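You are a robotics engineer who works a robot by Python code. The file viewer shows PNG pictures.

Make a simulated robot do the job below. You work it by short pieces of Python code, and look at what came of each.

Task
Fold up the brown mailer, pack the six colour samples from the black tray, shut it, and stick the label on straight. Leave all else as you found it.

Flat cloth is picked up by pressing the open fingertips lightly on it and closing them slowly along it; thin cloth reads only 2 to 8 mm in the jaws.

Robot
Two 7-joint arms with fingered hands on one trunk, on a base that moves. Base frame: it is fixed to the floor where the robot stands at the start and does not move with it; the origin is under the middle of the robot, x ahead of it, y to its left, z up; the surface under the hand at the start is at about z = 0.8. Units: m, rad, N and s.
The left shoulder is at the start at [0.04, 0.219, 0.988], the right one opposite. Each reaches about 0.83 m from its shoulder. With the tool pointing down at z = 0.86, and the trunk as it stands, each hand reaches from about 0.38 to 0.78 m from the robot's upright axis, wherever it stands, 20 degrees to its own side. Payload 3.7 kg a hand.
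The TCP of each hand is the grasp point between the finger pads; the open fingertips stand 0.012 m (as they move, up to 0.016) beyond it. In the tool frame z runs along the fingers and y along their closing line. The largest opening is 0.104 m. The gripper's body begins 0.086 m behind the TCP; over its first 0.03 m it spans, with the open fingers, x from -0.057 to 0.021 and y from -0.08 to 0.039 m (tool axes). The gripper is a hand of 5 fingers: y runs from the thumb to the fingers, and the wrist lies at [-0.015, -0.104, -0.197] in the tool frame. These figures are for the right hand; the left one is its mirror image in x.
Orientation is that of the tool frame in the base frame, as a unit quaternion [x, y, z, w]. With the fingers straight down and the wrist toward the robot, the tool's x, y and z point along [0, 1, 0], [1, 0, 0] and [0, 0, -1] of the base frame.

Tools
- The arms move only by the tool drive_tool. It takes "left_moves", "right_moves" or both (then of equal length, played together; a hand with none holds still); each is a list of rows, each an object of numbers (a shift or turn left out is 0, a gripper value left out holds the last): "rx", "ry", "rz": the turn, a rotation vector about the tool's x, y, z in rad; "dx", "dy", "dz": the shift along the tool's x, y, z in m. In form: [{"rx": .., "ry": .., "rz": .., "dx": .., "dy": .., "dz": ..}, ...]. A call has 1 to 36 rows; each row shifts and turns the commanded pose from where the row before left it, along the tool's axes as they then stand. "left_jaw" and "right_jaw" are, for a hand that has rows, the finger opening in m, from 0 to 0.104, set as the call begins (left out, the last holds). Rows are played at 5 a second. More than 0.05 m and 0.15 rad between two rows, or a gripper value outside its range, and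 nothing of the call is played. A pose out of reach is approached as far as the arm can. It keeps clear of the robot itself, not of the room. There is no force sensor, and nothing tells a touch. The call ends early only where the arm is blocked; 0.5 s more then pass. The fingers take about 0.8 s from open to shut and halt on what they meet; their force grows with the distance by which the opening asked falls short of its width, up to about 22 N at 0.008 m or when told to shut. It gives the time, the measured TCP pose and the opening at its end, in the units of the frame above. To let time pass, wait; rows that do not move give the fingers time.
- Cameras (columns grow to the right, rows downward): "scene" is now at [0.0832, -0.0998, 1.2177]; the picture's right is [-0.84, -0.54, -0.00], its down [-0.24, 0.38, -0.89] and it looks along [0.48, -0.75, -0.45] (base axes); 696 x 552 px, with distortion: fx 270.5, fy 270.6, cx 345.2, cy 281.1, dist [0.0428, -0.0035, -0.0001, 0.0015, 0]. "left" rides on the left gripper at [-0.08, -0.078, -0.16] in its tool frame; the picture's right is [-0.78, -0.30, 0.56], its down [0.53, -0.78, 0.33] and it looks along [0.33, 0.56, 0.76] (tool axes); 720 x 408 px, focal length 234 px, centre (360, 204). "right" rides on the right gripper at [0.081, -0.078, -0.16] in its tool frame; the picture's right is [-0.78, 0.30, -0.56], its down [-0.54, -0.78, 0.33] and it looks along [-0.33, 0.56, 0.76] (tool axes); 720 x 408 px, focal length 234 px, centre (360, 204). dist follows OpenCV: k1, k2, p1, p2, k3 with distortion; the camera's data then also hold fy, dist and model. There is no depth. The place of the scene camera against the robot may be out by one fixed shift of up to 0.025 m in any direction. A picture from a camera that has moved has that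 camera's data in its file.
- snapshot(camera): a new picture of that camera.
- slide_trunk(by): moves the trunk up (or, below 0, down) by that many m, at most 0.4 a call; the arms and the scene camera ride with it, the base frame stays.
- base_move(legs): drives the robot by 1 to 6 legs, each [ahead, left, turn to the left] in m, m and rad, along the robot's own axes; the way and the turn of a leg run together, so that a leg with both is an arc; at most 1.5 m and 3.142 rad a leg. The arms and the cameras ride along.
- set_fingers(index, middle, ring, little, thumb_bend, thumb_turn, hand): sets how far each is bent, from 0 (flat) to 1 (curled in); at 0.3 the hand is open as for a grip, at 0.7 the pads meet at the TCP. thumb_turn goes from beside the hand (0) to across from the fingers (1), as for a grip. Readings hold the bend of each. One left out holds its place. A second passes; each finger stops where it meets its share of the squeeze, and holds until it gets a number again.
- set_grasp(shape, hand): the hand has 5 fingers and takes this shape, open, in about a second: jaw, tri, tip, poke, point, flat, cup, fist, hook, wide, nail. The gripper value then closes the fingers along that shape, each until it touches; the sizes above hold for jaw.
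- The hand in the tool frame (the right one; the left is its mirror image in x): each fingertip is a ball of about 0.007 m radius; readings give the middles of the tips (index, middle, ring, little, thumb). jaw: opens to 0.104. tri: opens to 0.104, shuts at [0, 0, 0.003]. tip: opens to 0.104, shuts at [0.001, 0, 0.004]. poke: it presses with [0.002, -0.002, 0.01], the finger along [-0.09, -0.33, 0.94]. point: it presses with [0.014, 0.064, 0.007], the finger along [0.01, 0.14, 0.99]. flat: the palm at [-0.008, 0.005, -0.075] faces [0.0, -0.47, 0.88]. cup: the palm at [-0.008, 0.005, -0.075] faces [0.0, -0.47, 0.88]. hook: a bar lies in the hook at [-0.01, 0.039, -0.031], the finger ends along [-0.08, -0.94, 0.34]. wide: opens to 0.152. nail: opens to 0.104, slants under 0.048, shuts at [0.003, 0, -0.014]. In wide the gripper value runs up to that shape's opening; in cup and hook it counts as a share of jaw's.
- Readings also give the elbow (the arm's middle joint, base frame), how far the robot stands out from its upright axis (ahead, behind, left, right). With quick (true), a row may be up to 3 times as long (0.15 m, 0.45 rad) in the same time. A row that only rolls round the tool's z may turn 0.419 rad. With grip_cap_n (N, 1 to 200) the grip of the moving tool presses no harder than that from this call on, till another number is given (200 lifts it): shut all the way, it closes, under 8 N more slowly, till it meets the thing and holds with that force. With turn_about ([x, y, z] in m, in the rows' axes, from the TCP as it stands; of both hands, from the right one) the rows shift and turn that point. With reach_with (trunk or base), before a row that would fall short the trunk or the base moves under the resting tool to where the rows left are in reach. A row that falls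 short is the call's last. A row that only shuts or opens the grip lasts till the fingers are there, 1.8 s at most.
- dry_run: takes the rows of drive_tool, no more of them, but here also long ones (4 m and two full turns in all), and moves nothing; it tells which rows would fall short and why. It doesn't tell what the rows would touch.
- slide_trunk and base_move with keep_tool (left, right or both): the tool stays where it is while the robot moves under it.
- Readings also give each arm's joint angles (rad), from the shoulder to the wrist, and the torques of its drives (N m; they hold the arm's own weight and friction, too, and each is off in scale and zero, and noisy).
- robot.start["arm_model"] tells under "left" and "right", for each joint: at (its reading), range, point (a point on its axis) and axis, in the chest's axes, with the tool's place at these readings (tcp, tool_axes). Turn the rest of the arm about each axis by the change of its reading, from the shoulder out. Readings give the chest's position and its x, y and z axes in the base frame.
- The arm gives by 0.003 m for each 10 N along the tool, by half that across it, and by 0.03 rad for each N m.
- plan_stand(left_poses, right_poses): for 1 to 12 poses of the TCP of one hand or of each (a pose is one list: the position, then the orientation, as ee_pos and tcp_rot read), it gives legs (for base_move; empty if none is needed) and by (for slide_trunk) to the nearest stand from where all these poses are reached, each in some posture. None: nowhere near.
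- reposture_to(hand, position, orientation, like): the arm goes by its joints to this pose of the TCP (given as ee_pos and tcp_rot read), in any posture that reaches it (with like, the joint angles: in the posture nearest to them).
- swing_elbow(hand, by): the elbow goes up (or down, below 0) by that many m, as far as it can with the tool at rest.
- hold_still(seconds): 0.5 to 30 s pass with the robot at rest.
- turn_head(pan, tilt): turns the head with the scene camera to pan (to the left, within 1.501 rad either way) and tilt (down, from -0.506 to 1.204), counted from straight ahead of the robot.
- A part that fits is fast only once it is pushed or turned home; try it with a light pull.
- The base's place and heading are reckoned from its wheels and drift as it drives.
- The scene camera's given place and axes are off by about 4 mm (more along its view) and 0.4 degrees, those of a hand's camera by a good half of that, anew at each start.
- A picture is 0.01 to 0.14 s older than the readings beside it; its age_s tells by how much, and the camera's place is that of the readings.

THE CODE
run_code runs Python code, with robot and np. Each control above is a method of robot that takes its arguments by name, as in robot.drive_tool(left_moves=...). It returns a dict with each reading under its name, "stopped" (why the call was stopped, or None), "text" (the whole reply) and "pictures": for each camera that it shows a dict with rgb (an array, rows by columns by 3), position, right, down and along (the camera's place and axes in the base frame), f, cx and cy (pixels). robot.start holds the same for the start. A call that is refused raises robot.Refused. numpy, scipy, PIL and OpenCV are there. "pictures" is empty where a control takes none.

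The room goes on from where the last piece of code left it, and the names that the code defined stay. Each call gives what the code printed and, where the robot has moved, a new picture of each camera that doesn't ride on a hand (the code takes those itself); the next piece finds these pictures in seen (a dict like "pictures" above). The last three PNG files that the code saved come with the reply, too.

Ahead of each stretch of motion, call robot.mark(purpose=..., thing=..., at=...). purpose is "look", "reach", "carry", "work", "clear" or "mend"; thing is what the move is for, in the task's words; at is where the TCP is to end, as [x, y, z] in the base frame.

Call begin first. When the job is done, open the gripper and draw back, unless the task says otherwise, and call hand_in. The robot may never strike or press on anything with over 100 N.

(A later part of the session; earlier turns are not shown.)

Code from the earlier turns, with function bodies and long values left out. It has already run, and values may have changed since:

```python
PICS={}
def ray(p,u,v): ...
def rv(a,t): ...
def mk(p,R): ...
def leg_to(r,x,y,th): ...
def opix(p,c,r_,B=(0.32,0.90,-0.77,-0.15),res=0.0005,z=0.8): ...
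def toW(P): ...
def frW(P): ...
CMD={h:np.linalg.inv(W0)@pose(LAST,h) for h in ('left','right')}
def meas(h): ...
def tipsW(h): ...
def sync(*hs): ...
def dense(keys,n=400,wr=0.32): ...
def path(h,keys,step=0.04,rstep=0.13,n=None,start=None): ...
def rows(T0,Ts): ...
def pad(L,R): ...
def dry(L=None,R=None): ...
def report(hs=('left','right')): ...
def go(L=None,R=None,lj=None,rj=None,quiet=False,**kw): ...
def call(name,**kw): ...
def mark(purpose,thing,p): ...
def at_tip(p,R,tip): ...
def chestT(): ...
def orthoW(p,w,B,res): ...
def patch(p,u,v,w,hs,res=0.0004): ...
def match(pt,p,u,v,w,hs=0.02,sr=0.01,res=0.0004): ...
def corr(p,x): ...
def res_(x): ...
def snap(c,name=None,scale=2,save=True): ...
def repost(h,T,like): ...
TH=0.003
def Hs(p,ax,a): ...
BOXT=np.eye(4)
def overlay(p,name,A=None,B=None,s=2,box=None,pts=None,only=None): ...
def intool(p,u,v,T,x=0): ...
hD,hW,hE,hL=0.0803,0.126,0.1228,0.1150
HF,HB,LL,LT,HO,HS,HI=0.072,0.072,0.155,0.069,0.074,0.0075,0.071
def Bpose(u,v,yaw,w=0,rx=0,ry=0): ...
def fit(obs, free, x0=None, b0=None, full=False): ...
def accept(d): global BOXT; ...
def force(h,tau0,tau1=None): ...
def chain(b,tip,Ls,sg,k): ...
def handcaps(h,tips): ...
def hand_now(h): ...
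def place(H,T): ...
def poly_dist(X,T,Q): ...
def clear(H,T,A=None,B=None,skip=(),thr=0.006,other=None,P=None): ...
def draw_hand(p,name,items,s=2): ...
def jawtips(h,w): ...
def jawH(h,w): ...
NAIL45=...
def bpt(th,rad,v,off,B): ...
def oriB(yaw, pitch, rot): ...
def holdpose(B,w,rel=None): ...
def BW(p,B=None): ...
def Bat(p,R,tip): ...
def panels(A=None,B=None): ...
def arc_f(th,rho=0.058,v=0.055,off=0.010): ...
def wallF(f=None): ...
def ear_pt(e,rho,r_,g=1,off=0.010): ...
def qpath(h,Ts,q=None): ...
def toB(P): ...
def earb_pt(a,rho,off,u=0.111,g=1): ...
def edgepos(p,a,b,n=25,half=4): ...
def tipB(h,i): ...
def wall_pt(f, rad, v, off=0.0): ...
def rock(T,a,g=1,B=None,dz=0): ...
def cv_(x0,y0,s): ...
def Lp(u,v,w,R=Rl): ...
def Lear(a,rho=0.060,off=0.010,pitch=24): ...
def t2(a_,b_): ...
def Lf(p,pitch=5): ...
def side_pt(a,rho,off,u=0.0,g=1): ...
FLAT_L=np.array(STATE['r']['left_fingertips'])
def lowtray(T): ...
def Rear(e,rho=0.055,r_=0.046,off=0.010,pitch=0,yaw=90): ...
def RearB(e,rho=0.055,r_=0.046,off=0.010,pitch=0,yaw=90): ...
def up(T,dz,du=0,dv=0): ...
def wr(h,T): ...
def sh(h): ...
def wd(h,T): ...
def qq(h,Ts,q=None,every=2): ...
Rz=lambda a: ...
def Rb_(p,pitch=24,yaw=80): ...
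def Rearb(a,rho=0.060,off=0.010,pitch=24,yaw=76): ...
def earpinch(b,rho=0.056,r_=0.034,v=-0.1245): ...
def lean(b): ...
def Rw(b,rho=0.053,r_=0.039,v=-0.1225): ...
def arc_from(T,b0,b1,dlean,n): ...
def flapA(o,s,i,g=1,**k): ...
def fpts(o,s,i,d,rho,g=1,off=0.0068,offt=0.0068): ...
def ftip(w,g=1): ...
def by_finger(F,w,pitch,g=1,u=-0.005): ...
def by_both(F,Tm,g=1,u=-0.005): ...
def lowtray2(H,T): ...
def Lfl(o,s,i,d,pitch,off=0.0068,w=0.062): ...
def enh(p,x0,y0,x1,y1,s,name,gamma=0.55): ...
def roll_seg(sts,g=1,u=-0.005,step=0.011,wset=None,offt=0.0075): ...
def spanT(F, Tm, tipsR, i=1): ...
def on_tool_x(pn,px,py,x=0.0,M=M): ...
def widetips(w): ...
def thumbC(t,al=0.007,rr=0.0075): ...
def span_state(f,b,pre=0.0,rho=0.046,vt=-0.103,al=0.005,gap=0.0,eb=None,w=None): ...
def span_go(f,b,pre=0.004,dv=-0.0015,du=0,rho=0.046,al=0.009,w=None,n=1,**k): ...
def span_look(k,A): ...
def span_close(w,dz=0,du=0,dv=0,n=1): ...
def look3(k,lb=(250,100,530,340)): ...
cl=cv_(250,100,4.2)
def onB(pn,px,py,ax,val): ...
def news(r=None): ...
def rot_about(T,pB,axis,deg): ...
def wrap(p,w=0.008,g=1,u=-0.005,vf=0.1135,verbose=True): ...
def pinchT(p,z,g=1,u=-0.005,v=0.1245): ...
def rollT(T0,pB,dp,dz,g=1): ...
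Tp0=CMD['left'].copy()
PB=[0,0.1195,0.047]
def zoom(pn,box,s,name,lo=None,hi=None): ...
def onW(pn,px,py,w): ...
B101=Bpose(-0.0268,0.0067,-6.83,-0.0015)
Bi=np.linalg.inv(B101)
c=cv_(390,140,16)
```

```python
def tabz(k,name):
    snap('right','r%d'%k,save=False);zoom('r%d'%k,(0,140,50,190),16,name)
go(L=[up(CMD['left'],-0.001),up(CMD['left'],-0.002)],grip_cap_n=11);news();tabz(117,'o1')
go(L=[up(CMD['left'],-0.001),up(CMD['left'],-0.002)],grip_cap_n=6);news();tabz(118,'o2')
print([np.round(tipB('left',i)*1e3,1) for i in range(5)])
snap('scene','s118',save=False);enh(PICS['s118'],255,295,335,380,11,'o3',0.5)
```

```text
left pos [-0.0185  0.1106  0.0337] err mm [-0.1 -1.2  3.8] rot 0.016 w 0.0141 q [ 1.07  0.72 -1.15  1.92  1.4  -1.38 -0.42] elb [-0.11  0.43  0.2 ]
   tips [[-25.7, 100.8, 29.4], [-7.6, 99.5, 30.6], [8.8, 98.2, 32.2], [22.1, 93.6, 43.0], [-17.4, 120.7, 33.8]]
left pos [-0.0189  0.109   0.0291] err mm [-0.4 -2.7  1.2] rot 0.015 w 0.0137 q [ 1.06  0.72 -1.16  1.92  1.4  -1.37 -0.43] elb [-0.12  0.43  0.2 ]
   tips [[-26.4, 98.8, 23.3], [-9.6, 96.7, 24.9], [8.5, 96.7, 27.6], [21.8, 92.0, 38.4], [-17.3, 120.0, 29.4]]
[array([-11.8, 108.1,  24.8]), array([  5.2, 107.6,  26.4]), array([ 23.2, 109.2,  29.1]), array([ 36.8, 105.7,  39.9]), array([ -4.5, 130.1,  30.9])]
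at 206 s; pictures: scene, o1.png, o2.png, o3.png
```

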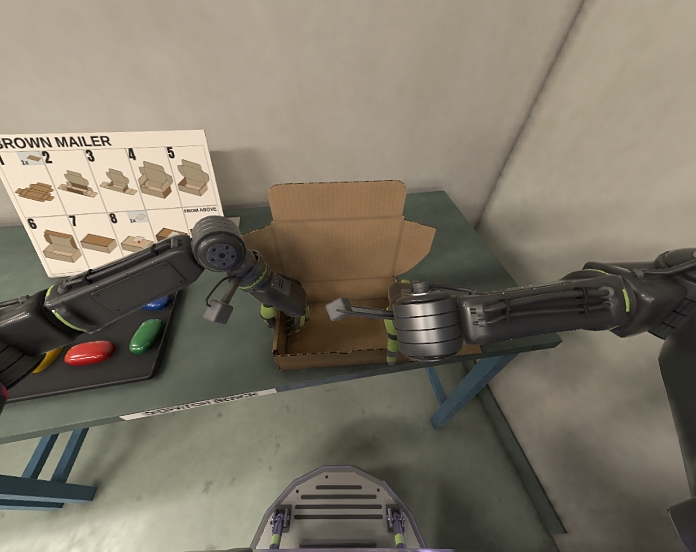

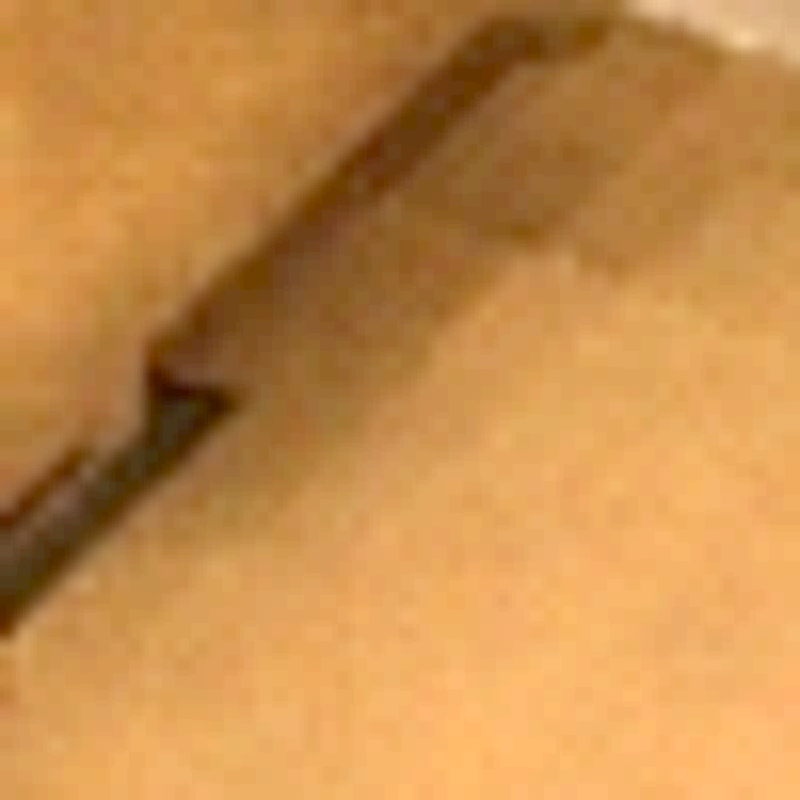

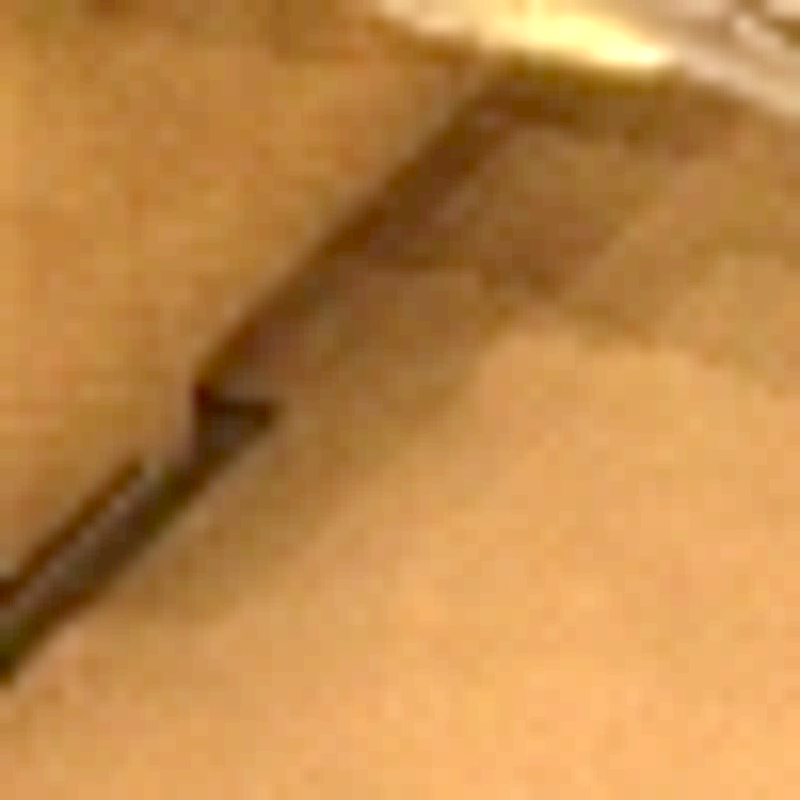

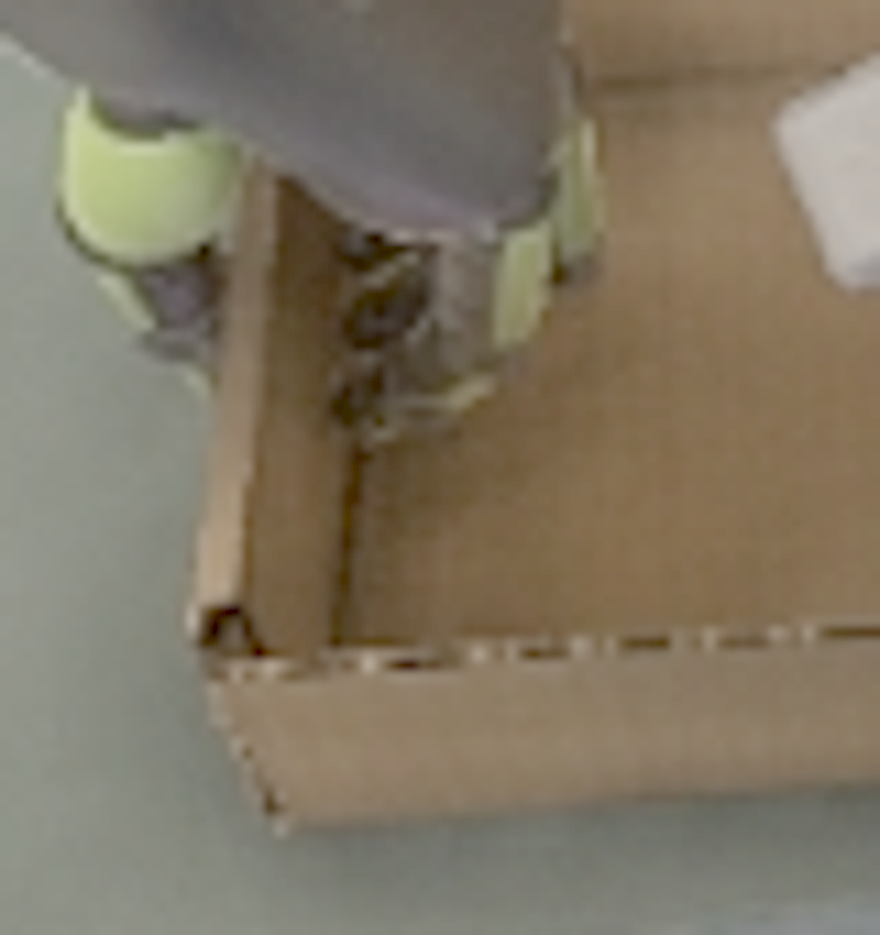

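```python
snap('left','l118',save=False)
enh(PICS['r118'],0,0,720,408,2,'o1',0.6);enh(PICS['l118'],250,0,530,340,3.2,'o2',0.6)
```

```text
at 206 s; pictures: o1.png, o2.png
```

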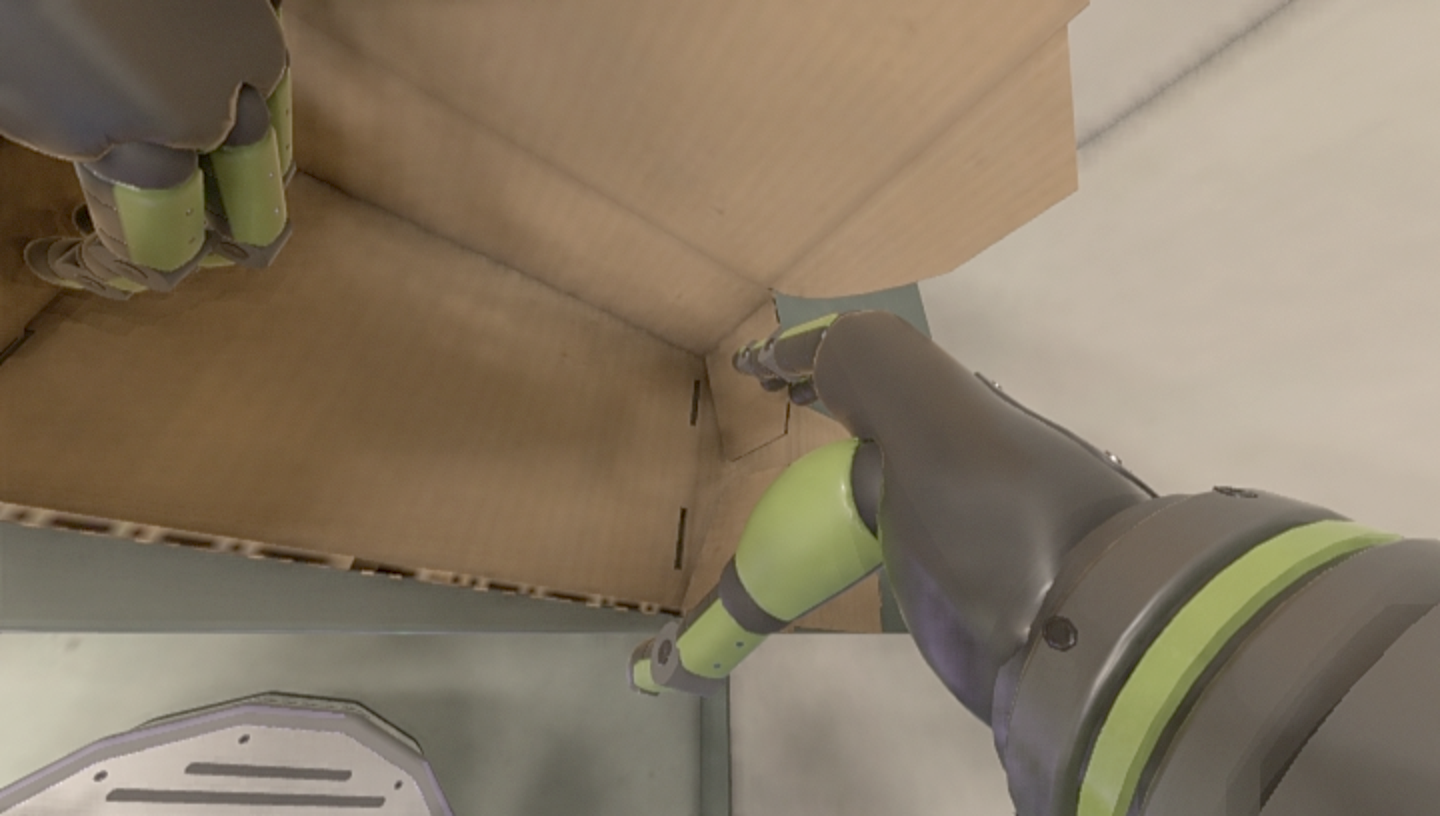

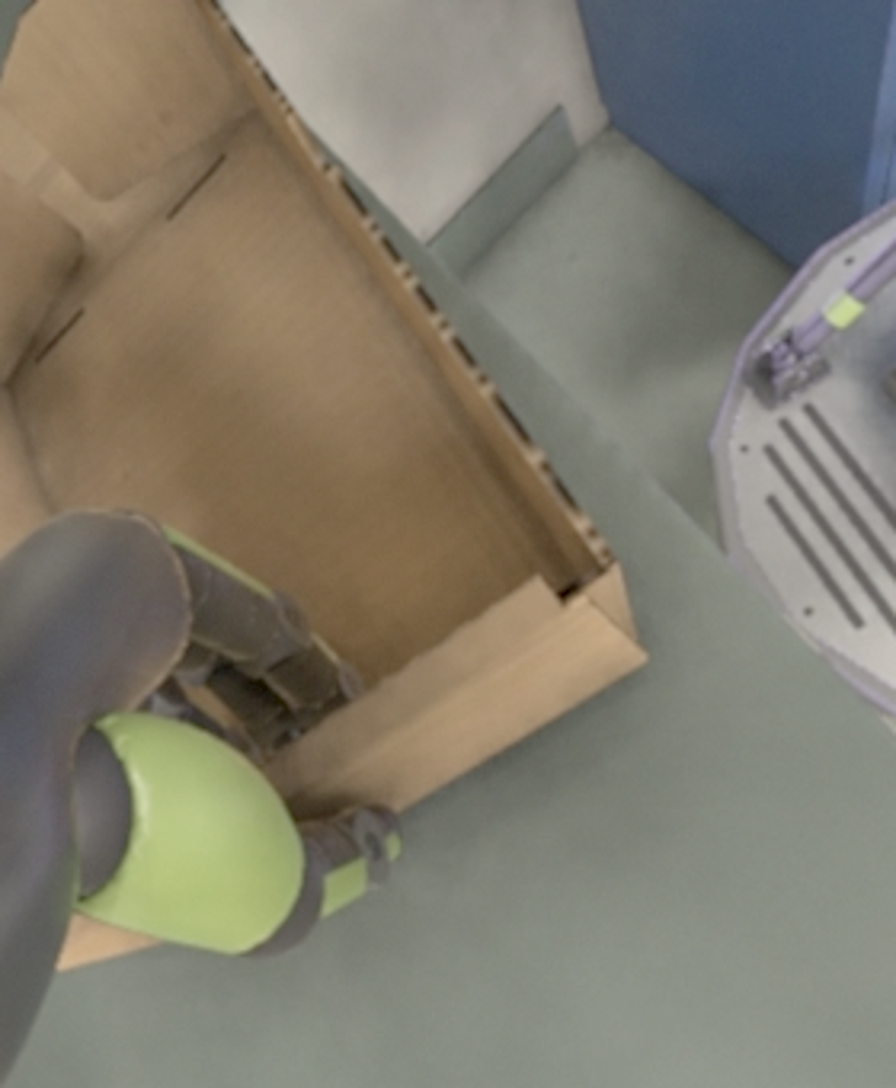

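```python
obs=[('r118','base',(0.0585,-0.1203,TH),697,380),('r118','base',(0.0265,-0.1203,TH),693,425),('r118','base',(-0.0265,-0.1203,TH),684,508),('r118','base',(-0.0585,-0.1203,TH),679,569),
('r118','base',(-0.0265,0.1186,TH),34.4,331.2),
('r118','f',((-hD-HF,-hE),(-hD-HF,hE)),0,511),('r118','f',((-hD-HF,-hE),(-hD-HF,hE)),650,607),
('r118','base',((hD,-hE,TH),(hD,hE,TH)),305,172),('r118','base',((hD,-hE,TH),(hD,hE,TH)),700,354),
('r118','lid',(hD+HB,-hL),770,289),('r118','wR',(hD+HB+0.126,-(hL+0.064),TH),1077,188),('r118','ebR',(hD+0.054,-(hE+0.075)),787,432),('r118','ebR',(hD+0.003,-(hE+0.075)),733,460)]
dR=fit(obs,['u','v','yaw','f','b','ebR'])
cl=cv_(250,0,3.2)
obsL=[('l118','oL',(-hD,hW,0),*cl(648,657)),('l118','oL',(-hD,hW+HO,0),*cl(587,596)),('l118','oL',((-hD,hW,0),(hD,hW,0)),*cl(402,812)),('l118','f',(-hD-HF,hE,0),*cl(619,563)),('l118','oL',(hD,hW+HO,0),*cl(57,968)),
('l118','base',(0.0585,-0.1203,TH),*cl(37,360)),('l118','base',(0.0265,-0.1203,TH),*cl(83,310)),('l118','base',(-0.0265,-0.1203,TH),*cl(168,218)),('l118','base',(-0.0585,-0.1203,TH),*cl(225,156))]
dL=fit(obsL,['u','v','yaw','f','oL'])
print(np.round(NAIL45,4));print(np.round(FLAT_L,4));print(np.round(tipsW('right'),4))
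```

```text
{'u': -0.0193, 'v': -0.0141, 'yaw': -4.1021, 'f': 84.9849, 'b': 90.11, 'ebR': 72.0376} res [ 1.1  0.4  0.8 -0.2  1.   0.5  0.4 -0.  -0.3 -0.1 -0.3  0.3 -0.9 -0.6
 -2.4 -1.  -0.   0.1  0.6  0.5 -0.6  0.7]
{'u': -0.0245, 'v': -0.0146, 'yaw': -3.6236, 'f': 88.2818, 'oL': 91.7726} res [  3.9   0.1   3.2  -2.5   1.2  -1.7  -2.6 -14.5   4.3   0.5   1.    0.9
   0.4   1.   -0.3   0.9  -0.5]
[[-0.0015  0.0292 -0.0138]
 [ 0.0086 -0.0037 -0.0464]
 [ 0.0248 -0.0063 -0.055 ]
 [ 0.0356 -0.008  -0.0624]
 [-0.0011 -0.0303 -0.0151]]
[[-0.0121  0.0962 -0.0235]
 [ 0.0116  0.1068 -0.0193]
 [ 0.033   0.0967 -0.0235]
 [ 0.0561  0.0753 -0.0355]
 [-0.0407  0.0564 -0.0466]]
[[-0.0018 -0.1196  0.0704]
 [-0.0047 -0.1368  0.071 ]
 [-0.0103 -0.1521  0.0741]
 [-0.0193 -0.1657  0.0943]
 [-0.1302 -0.0824  0.0646]]
at 206 s; pictures: none, as the robot has not moved
```

```python
accept({'u':-0.0205,'v':-0.0143,'yaw':-4.0,'f':85,'b':90,'ebR':72})
span_close(0.114,dz=0.001,du=0.001,n=2);news()
tabz(119,'o3');snap('left','l119',save=False)
enh(PICS['r119'],0,0,720,408,2,'o1',0.6);enh(PICS['l119'],250,0,530,340,3.2,'o2',0.6)
```

```text
w 0.114 0.1113 err [-2.2 -0.6  2.1] mid [  21.5 -121.1   70.5] th [-101.2  -79.    64.2]
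    [[6.0, 61.4, 2.3], [-10.7, 65.5, 1.2], [-27.9, 65.4, -3.5], [-42.9, 62.1, -23.0], [-0.3, -63.9, -0.6]]
at 207 s; pictures: scene, o3.png, o1.png, o2.png
```

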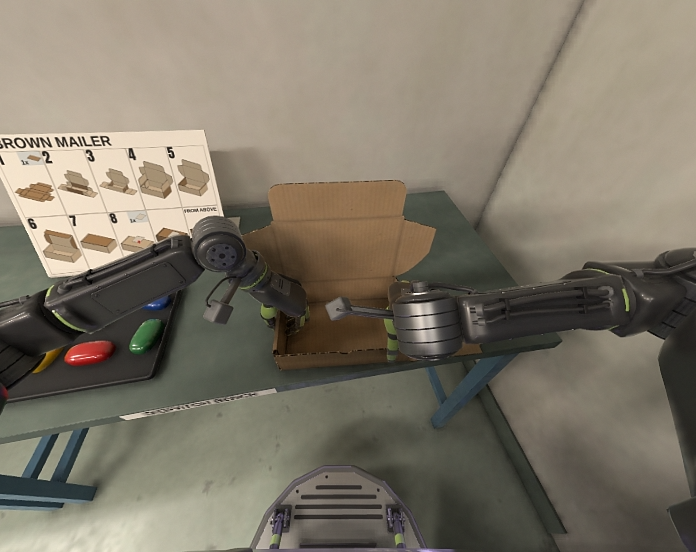

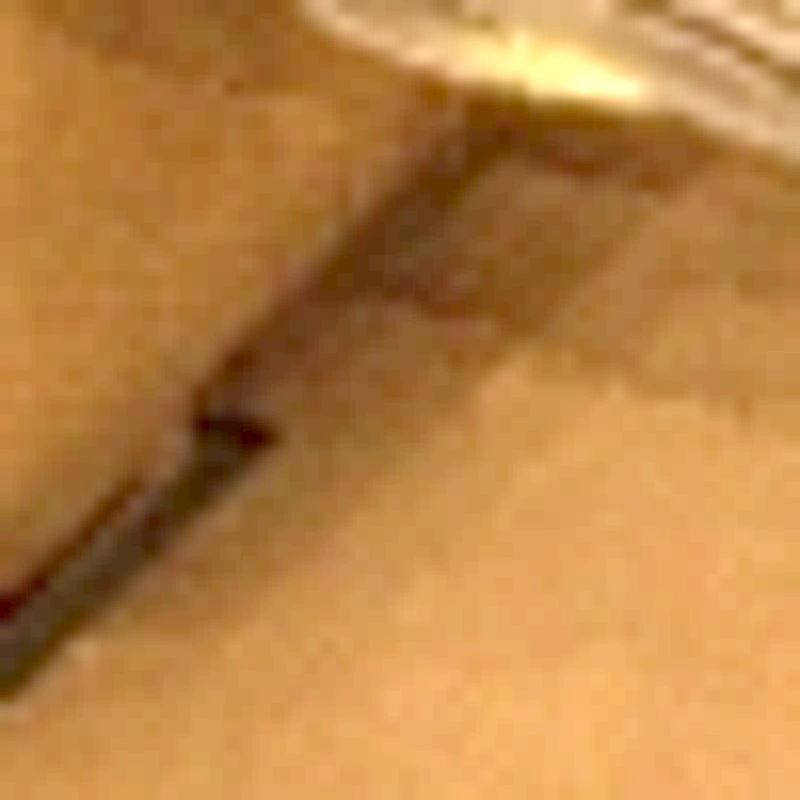

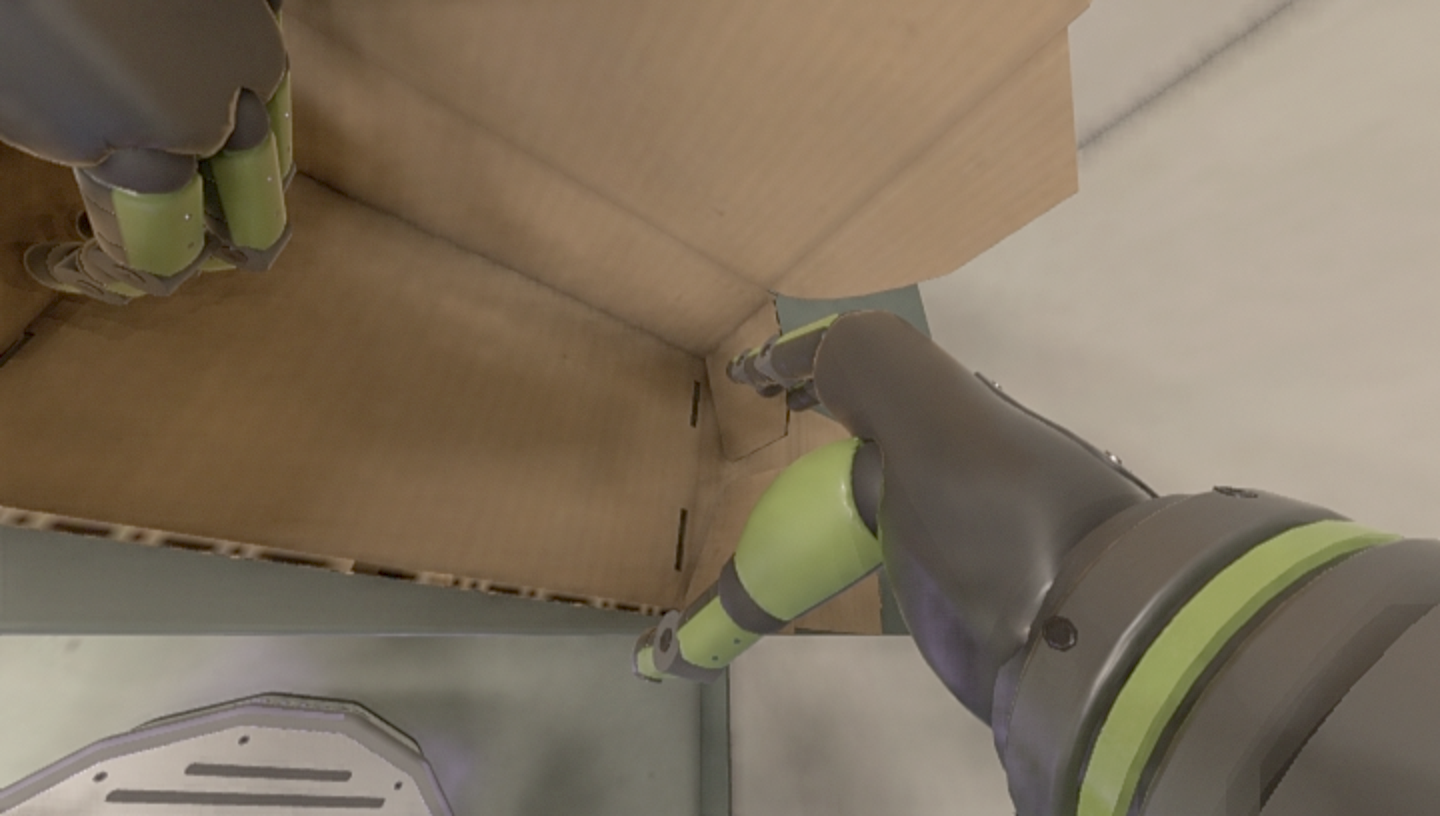

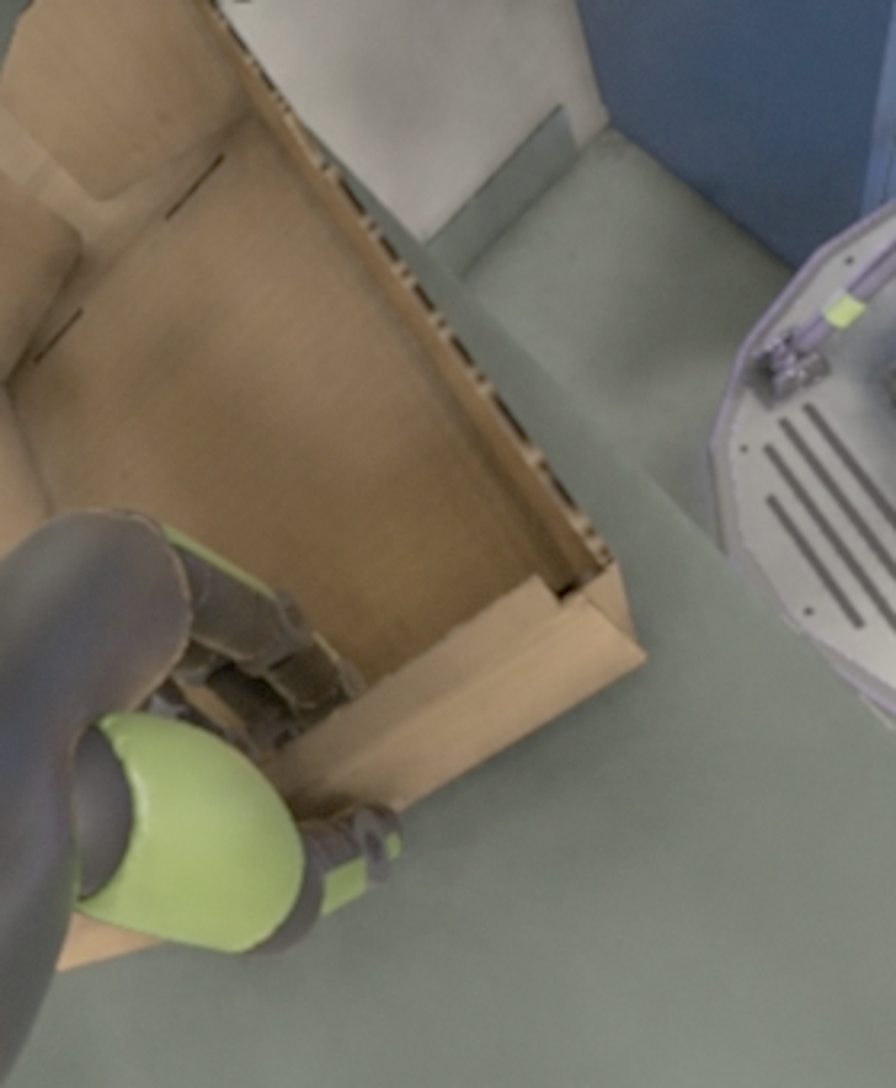

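```python
T=up(CMD['right'],0,0.0115,-0.001)
mark('work','front wall of the mailer (push it square)',T[:3,3])
go(R=path('right',[T],n=3));news();print(np.round(tipB('right',4)*1e3,1))
tabz(120,'o3');snap('left','l120',save=False)
enh(PICS['r120'],0,0,720,408,2,'o1',0.6);enh(PICS['l120'],250,0,530,340,3.2,'o2',0.6)
```

```text
right pos [-0.0532 -0.1087  0.0663] err mm [-0.6 -2.5  2.3] rot 0.006 w 0.1112 q [ 1.4   0.66 -1.64  2.34  0.67 -1.73  1.81] elb [-0.2  -0.38  0.27]
   tips [[7.7, -122.6, 67.8], [4.3, -139.1, 68.0], [-0.1, -155.6, 73.7], [-9.1, -168.5, 92.9], [-115.2, -89.8, 63.0]]
[-89.2 -81.9  64.5]
at 208 s; pictures: scene, o3.png, o1.png, o2.png
```

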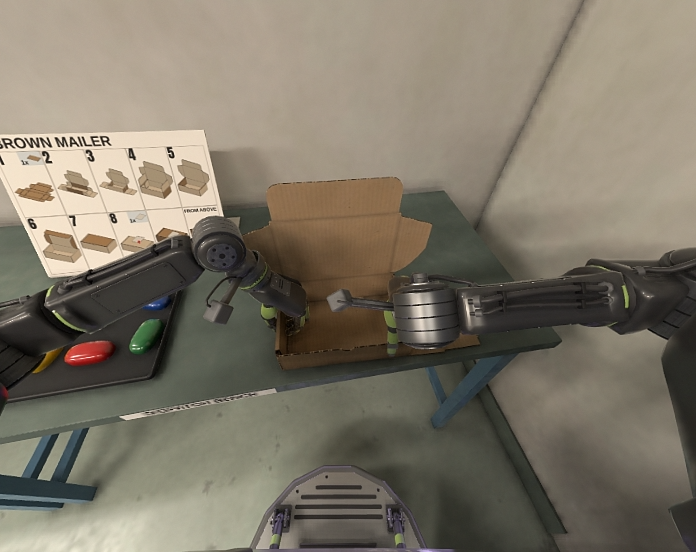

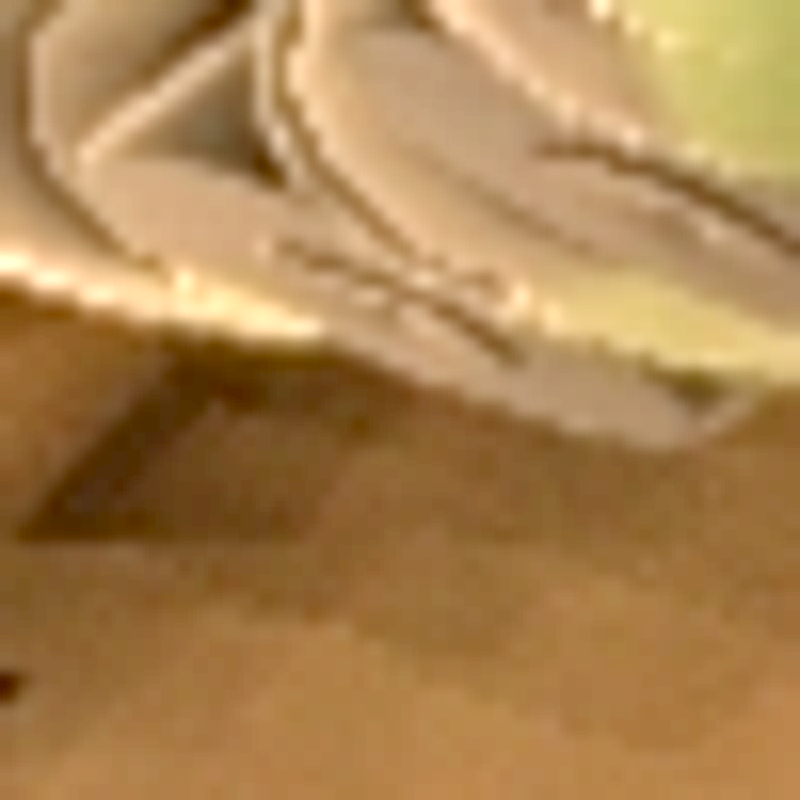

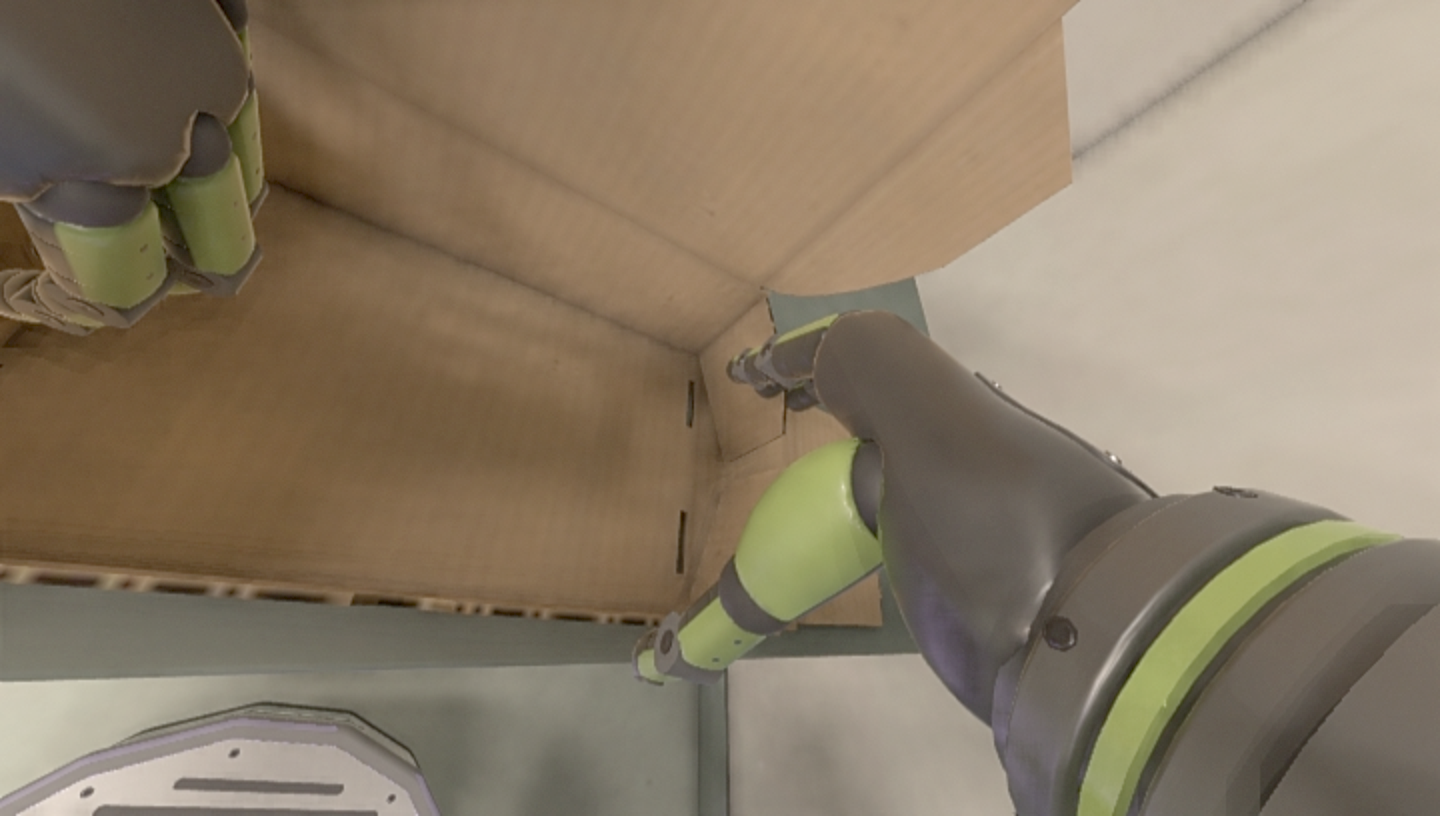

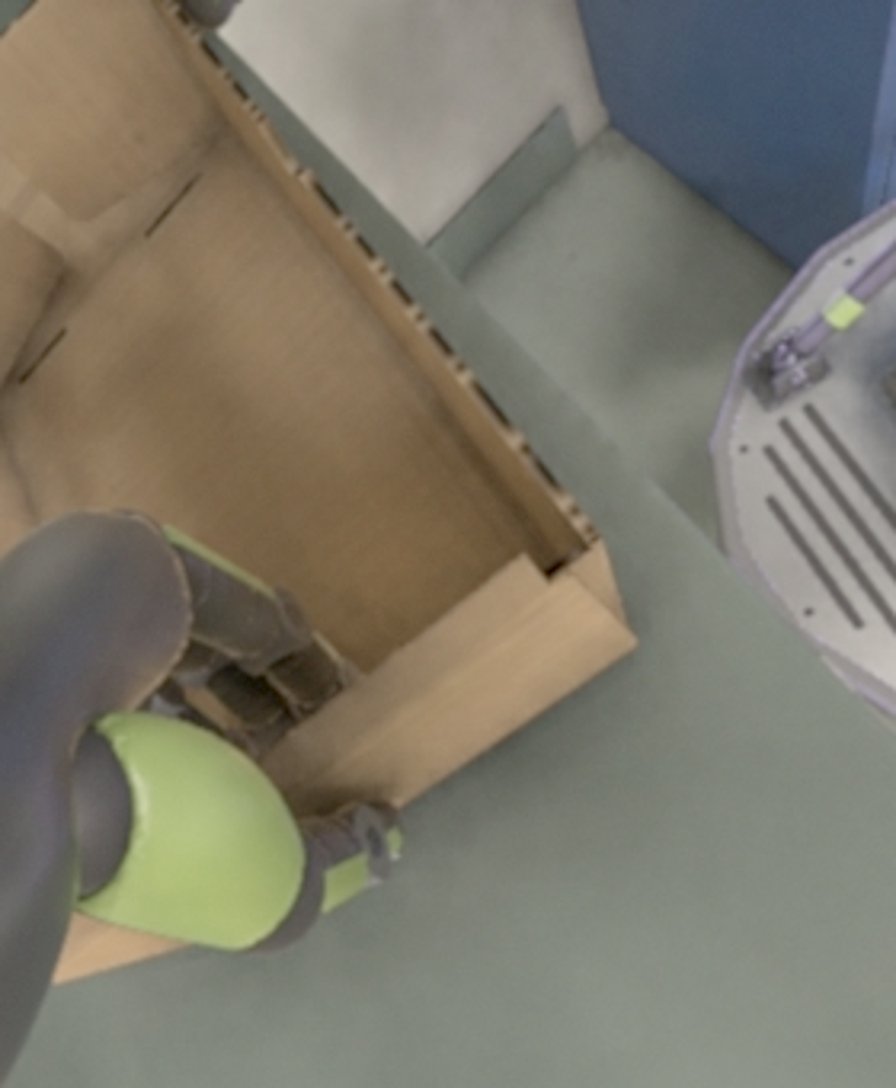

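```python
zoom('r120',(320,130,440,300),6,'o1')
obs=[('r120','base',(0.0585,-0.1203,TH),691,381),('r120','base',(0.0265,-0.1203,TH),690,427),('r120','base',(-0.0265,-0.1203,TH),683,511),('r120','base',(-0.0585,-0.1203,TH),680,573),
('r120','base',(-0.0265,0.1186,TH),3,365.5),
('r120','f',((-hD-HF,-hE),(-hD-HF,hE)),0,572),('r120','f',((-hD-HF,-hE),(-hD-HF,hE)),650,619),
('r120','base',((hD,-hE,TH),(hD,hE,TH)),275,183),('r120','base',((hD,-hE,TH),(hD,hE,TH)),692,352),
('r120','lid',(hD+HB,-hL),762,288),('r120','wR',(hD+HB+0.126,-(hL+0.064),TH),1072,182),('r120','ebR',(hD+0.054,-(hE+0.075)),783,434),('r120','ebR',(hD+0.003,-(hE+0.075)),730,461)]
dR=fit(obs,['u','v','yaw','f','b','ebR']);accept(dR)
print([np.round(tipB('right',i)*1e3,1) for i in range(5)]);print([np.round(tipB('left',i)*1e3,1) for i in range(5)])
P=panels(None,np.eye(4))
for rho in (0.04,0.046,0.051):print(rho,(P['ebR'][0]@np.r_[hD+0.070-0.003*rho/0.051,-(hE+rho),TH/2,1])[:3].round(4))
print((P['f'][0]@np.r_[-hD-HF,-0.1,0,1])[:3].round(4))
overlay(PICS['r120'],'o2',None,s=6,box=(300,110,460,270),only=['ebR','efR','f'],pts=tipsW('right'))
```

```text
{'u': -0.0148, 'v': -0.0146, 'yaw': -1.3141, 'f': 85.3388, 'b': 90.3234, 'ebR': 71.6007} res [ 0.8  0.2 -0.1 -0.4  0.6  0.6  0.2 -0.1  0.3  0.5 -0.5  0.6 -1.1  0.2
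 -2.7 -0.4 -1.9  1.1  0.7  0.1 -0.7  0.4]
[array([  24.9, -107.4,   69.3]), array([  21.9, -124.1,   69.5]), array([  17.9, -140.6,   75.2]), array([   9.3, -153.7,   94.4]), array([-98.6, -77.4,  64.5])]
[array([-14.5, 112.8,  24.4]), array([  3.1, 111.7,  24.6]), array([ 20.8, 112.6,  28.2]), array([ 33.8, 107.1,  39.5]), array([ -6.9, 133.8,  30.2])]
0.04 [ 0.0424 -0.1368  0.0704]
0.046 [ 0.0367 -0.1387  0.07  ]
0.051 [ 0.032  -0.1403  0.0697]
[-0.0891 -0.1     0.0745]
at 208 s; pictures: o1.png, o2.png
```

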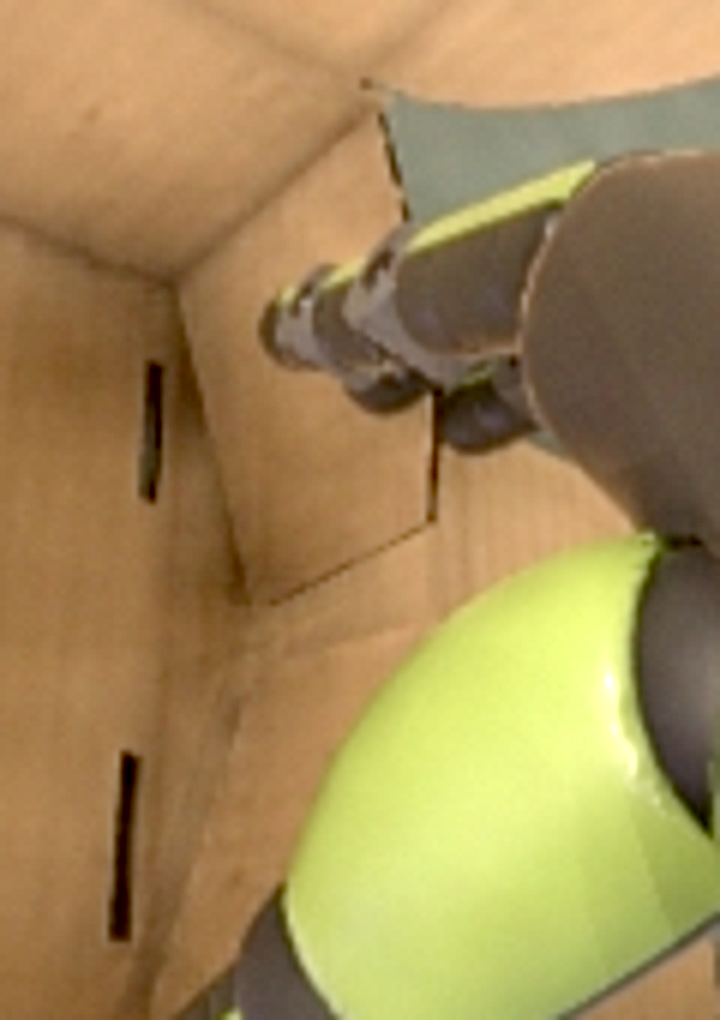

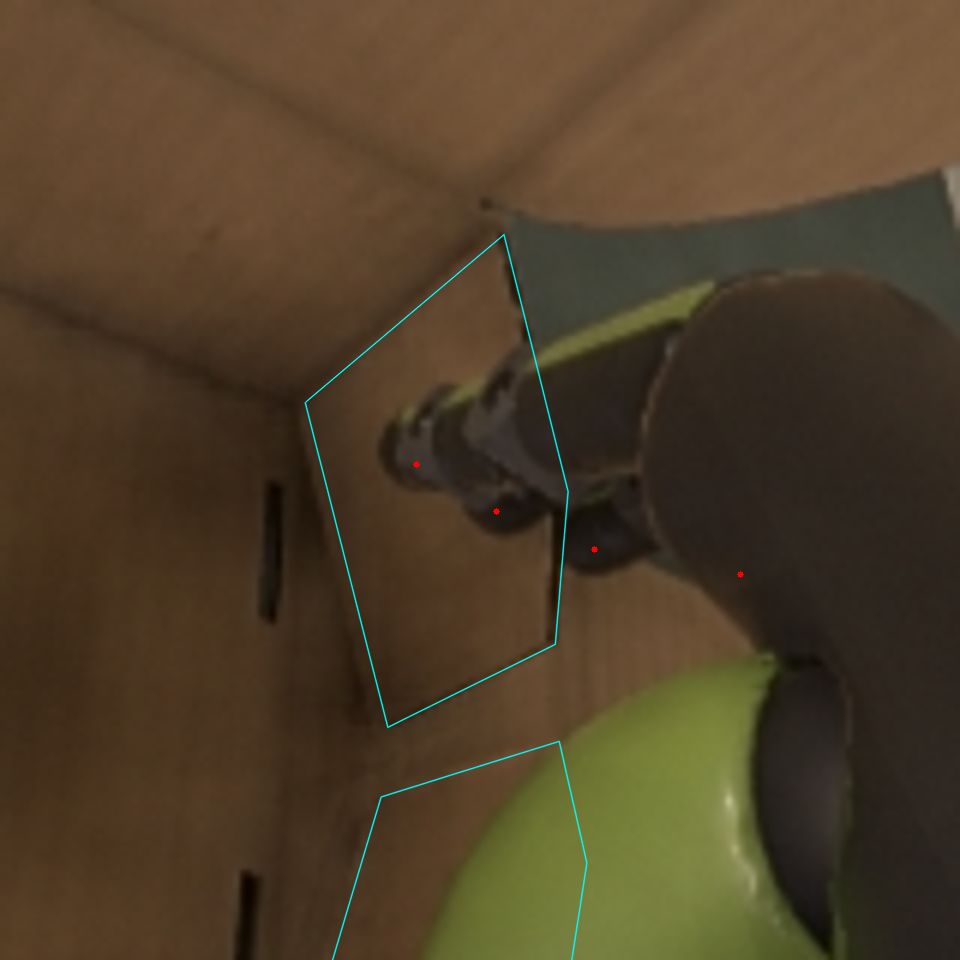

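```python
accept({'ebR':73})
T,w,x,F=span_state(85.3,90.3,pre=-0.004,rho=0.042,al=0.012,gap=0.002);print(w,x,F,(np.linalg.inv(BOXT)@T)[:3,3],(np.linalg.inv(BOXT)@CMD['right'])[:3,3])
T1=up(T,-0.001,0.001,0.0005)
mark('mend','front wall and back ear of the mailer (span them again)',T1[:3,3])
mid=up(CMD['right'],0.006,0.004,-0.002)
go(R=path('right',[mid,T1],step=0.01),rj=w);news()
print([np.round(tipB('right',i)*1e3,1) for i in range(5)])
span_look(121,None)
```

```text
0.13519192674889033 [-9.6253  4.9699] [ 0.0402 -0.1365  0.0811] [-0.0309 -0.1133  0.0687] [-0.0357 -0.0925  0.0655]
right pos [-0.0483 -0.1282  0.0691] err mm [-1.  -1.6  2.9] rot 0.004 w 0.1361 q [ 1.42  0.79 -1.65  2.37  0.63 -1.57  1.66] elb [-0.23 -0.41  0.28]
   tips [[24.5, -137.1, 82.5], [22.6, -153.4, 81.0], [18.1, -169.9, 85.4], [9.8, -184.1, 105.9], [-122.1, -113.7, 69.2]]
[array([  42.1, -121.5,   84. ]), array([  40.6, -137.9,   82.5]), array([  36.4, -154.5,   86.9]), array([  28.5, -168.9,  107.4]), array([-105. , -101.5,   70.7])]
at 209 s; pictures: scene, o1.png, o2.png, o3.png
```

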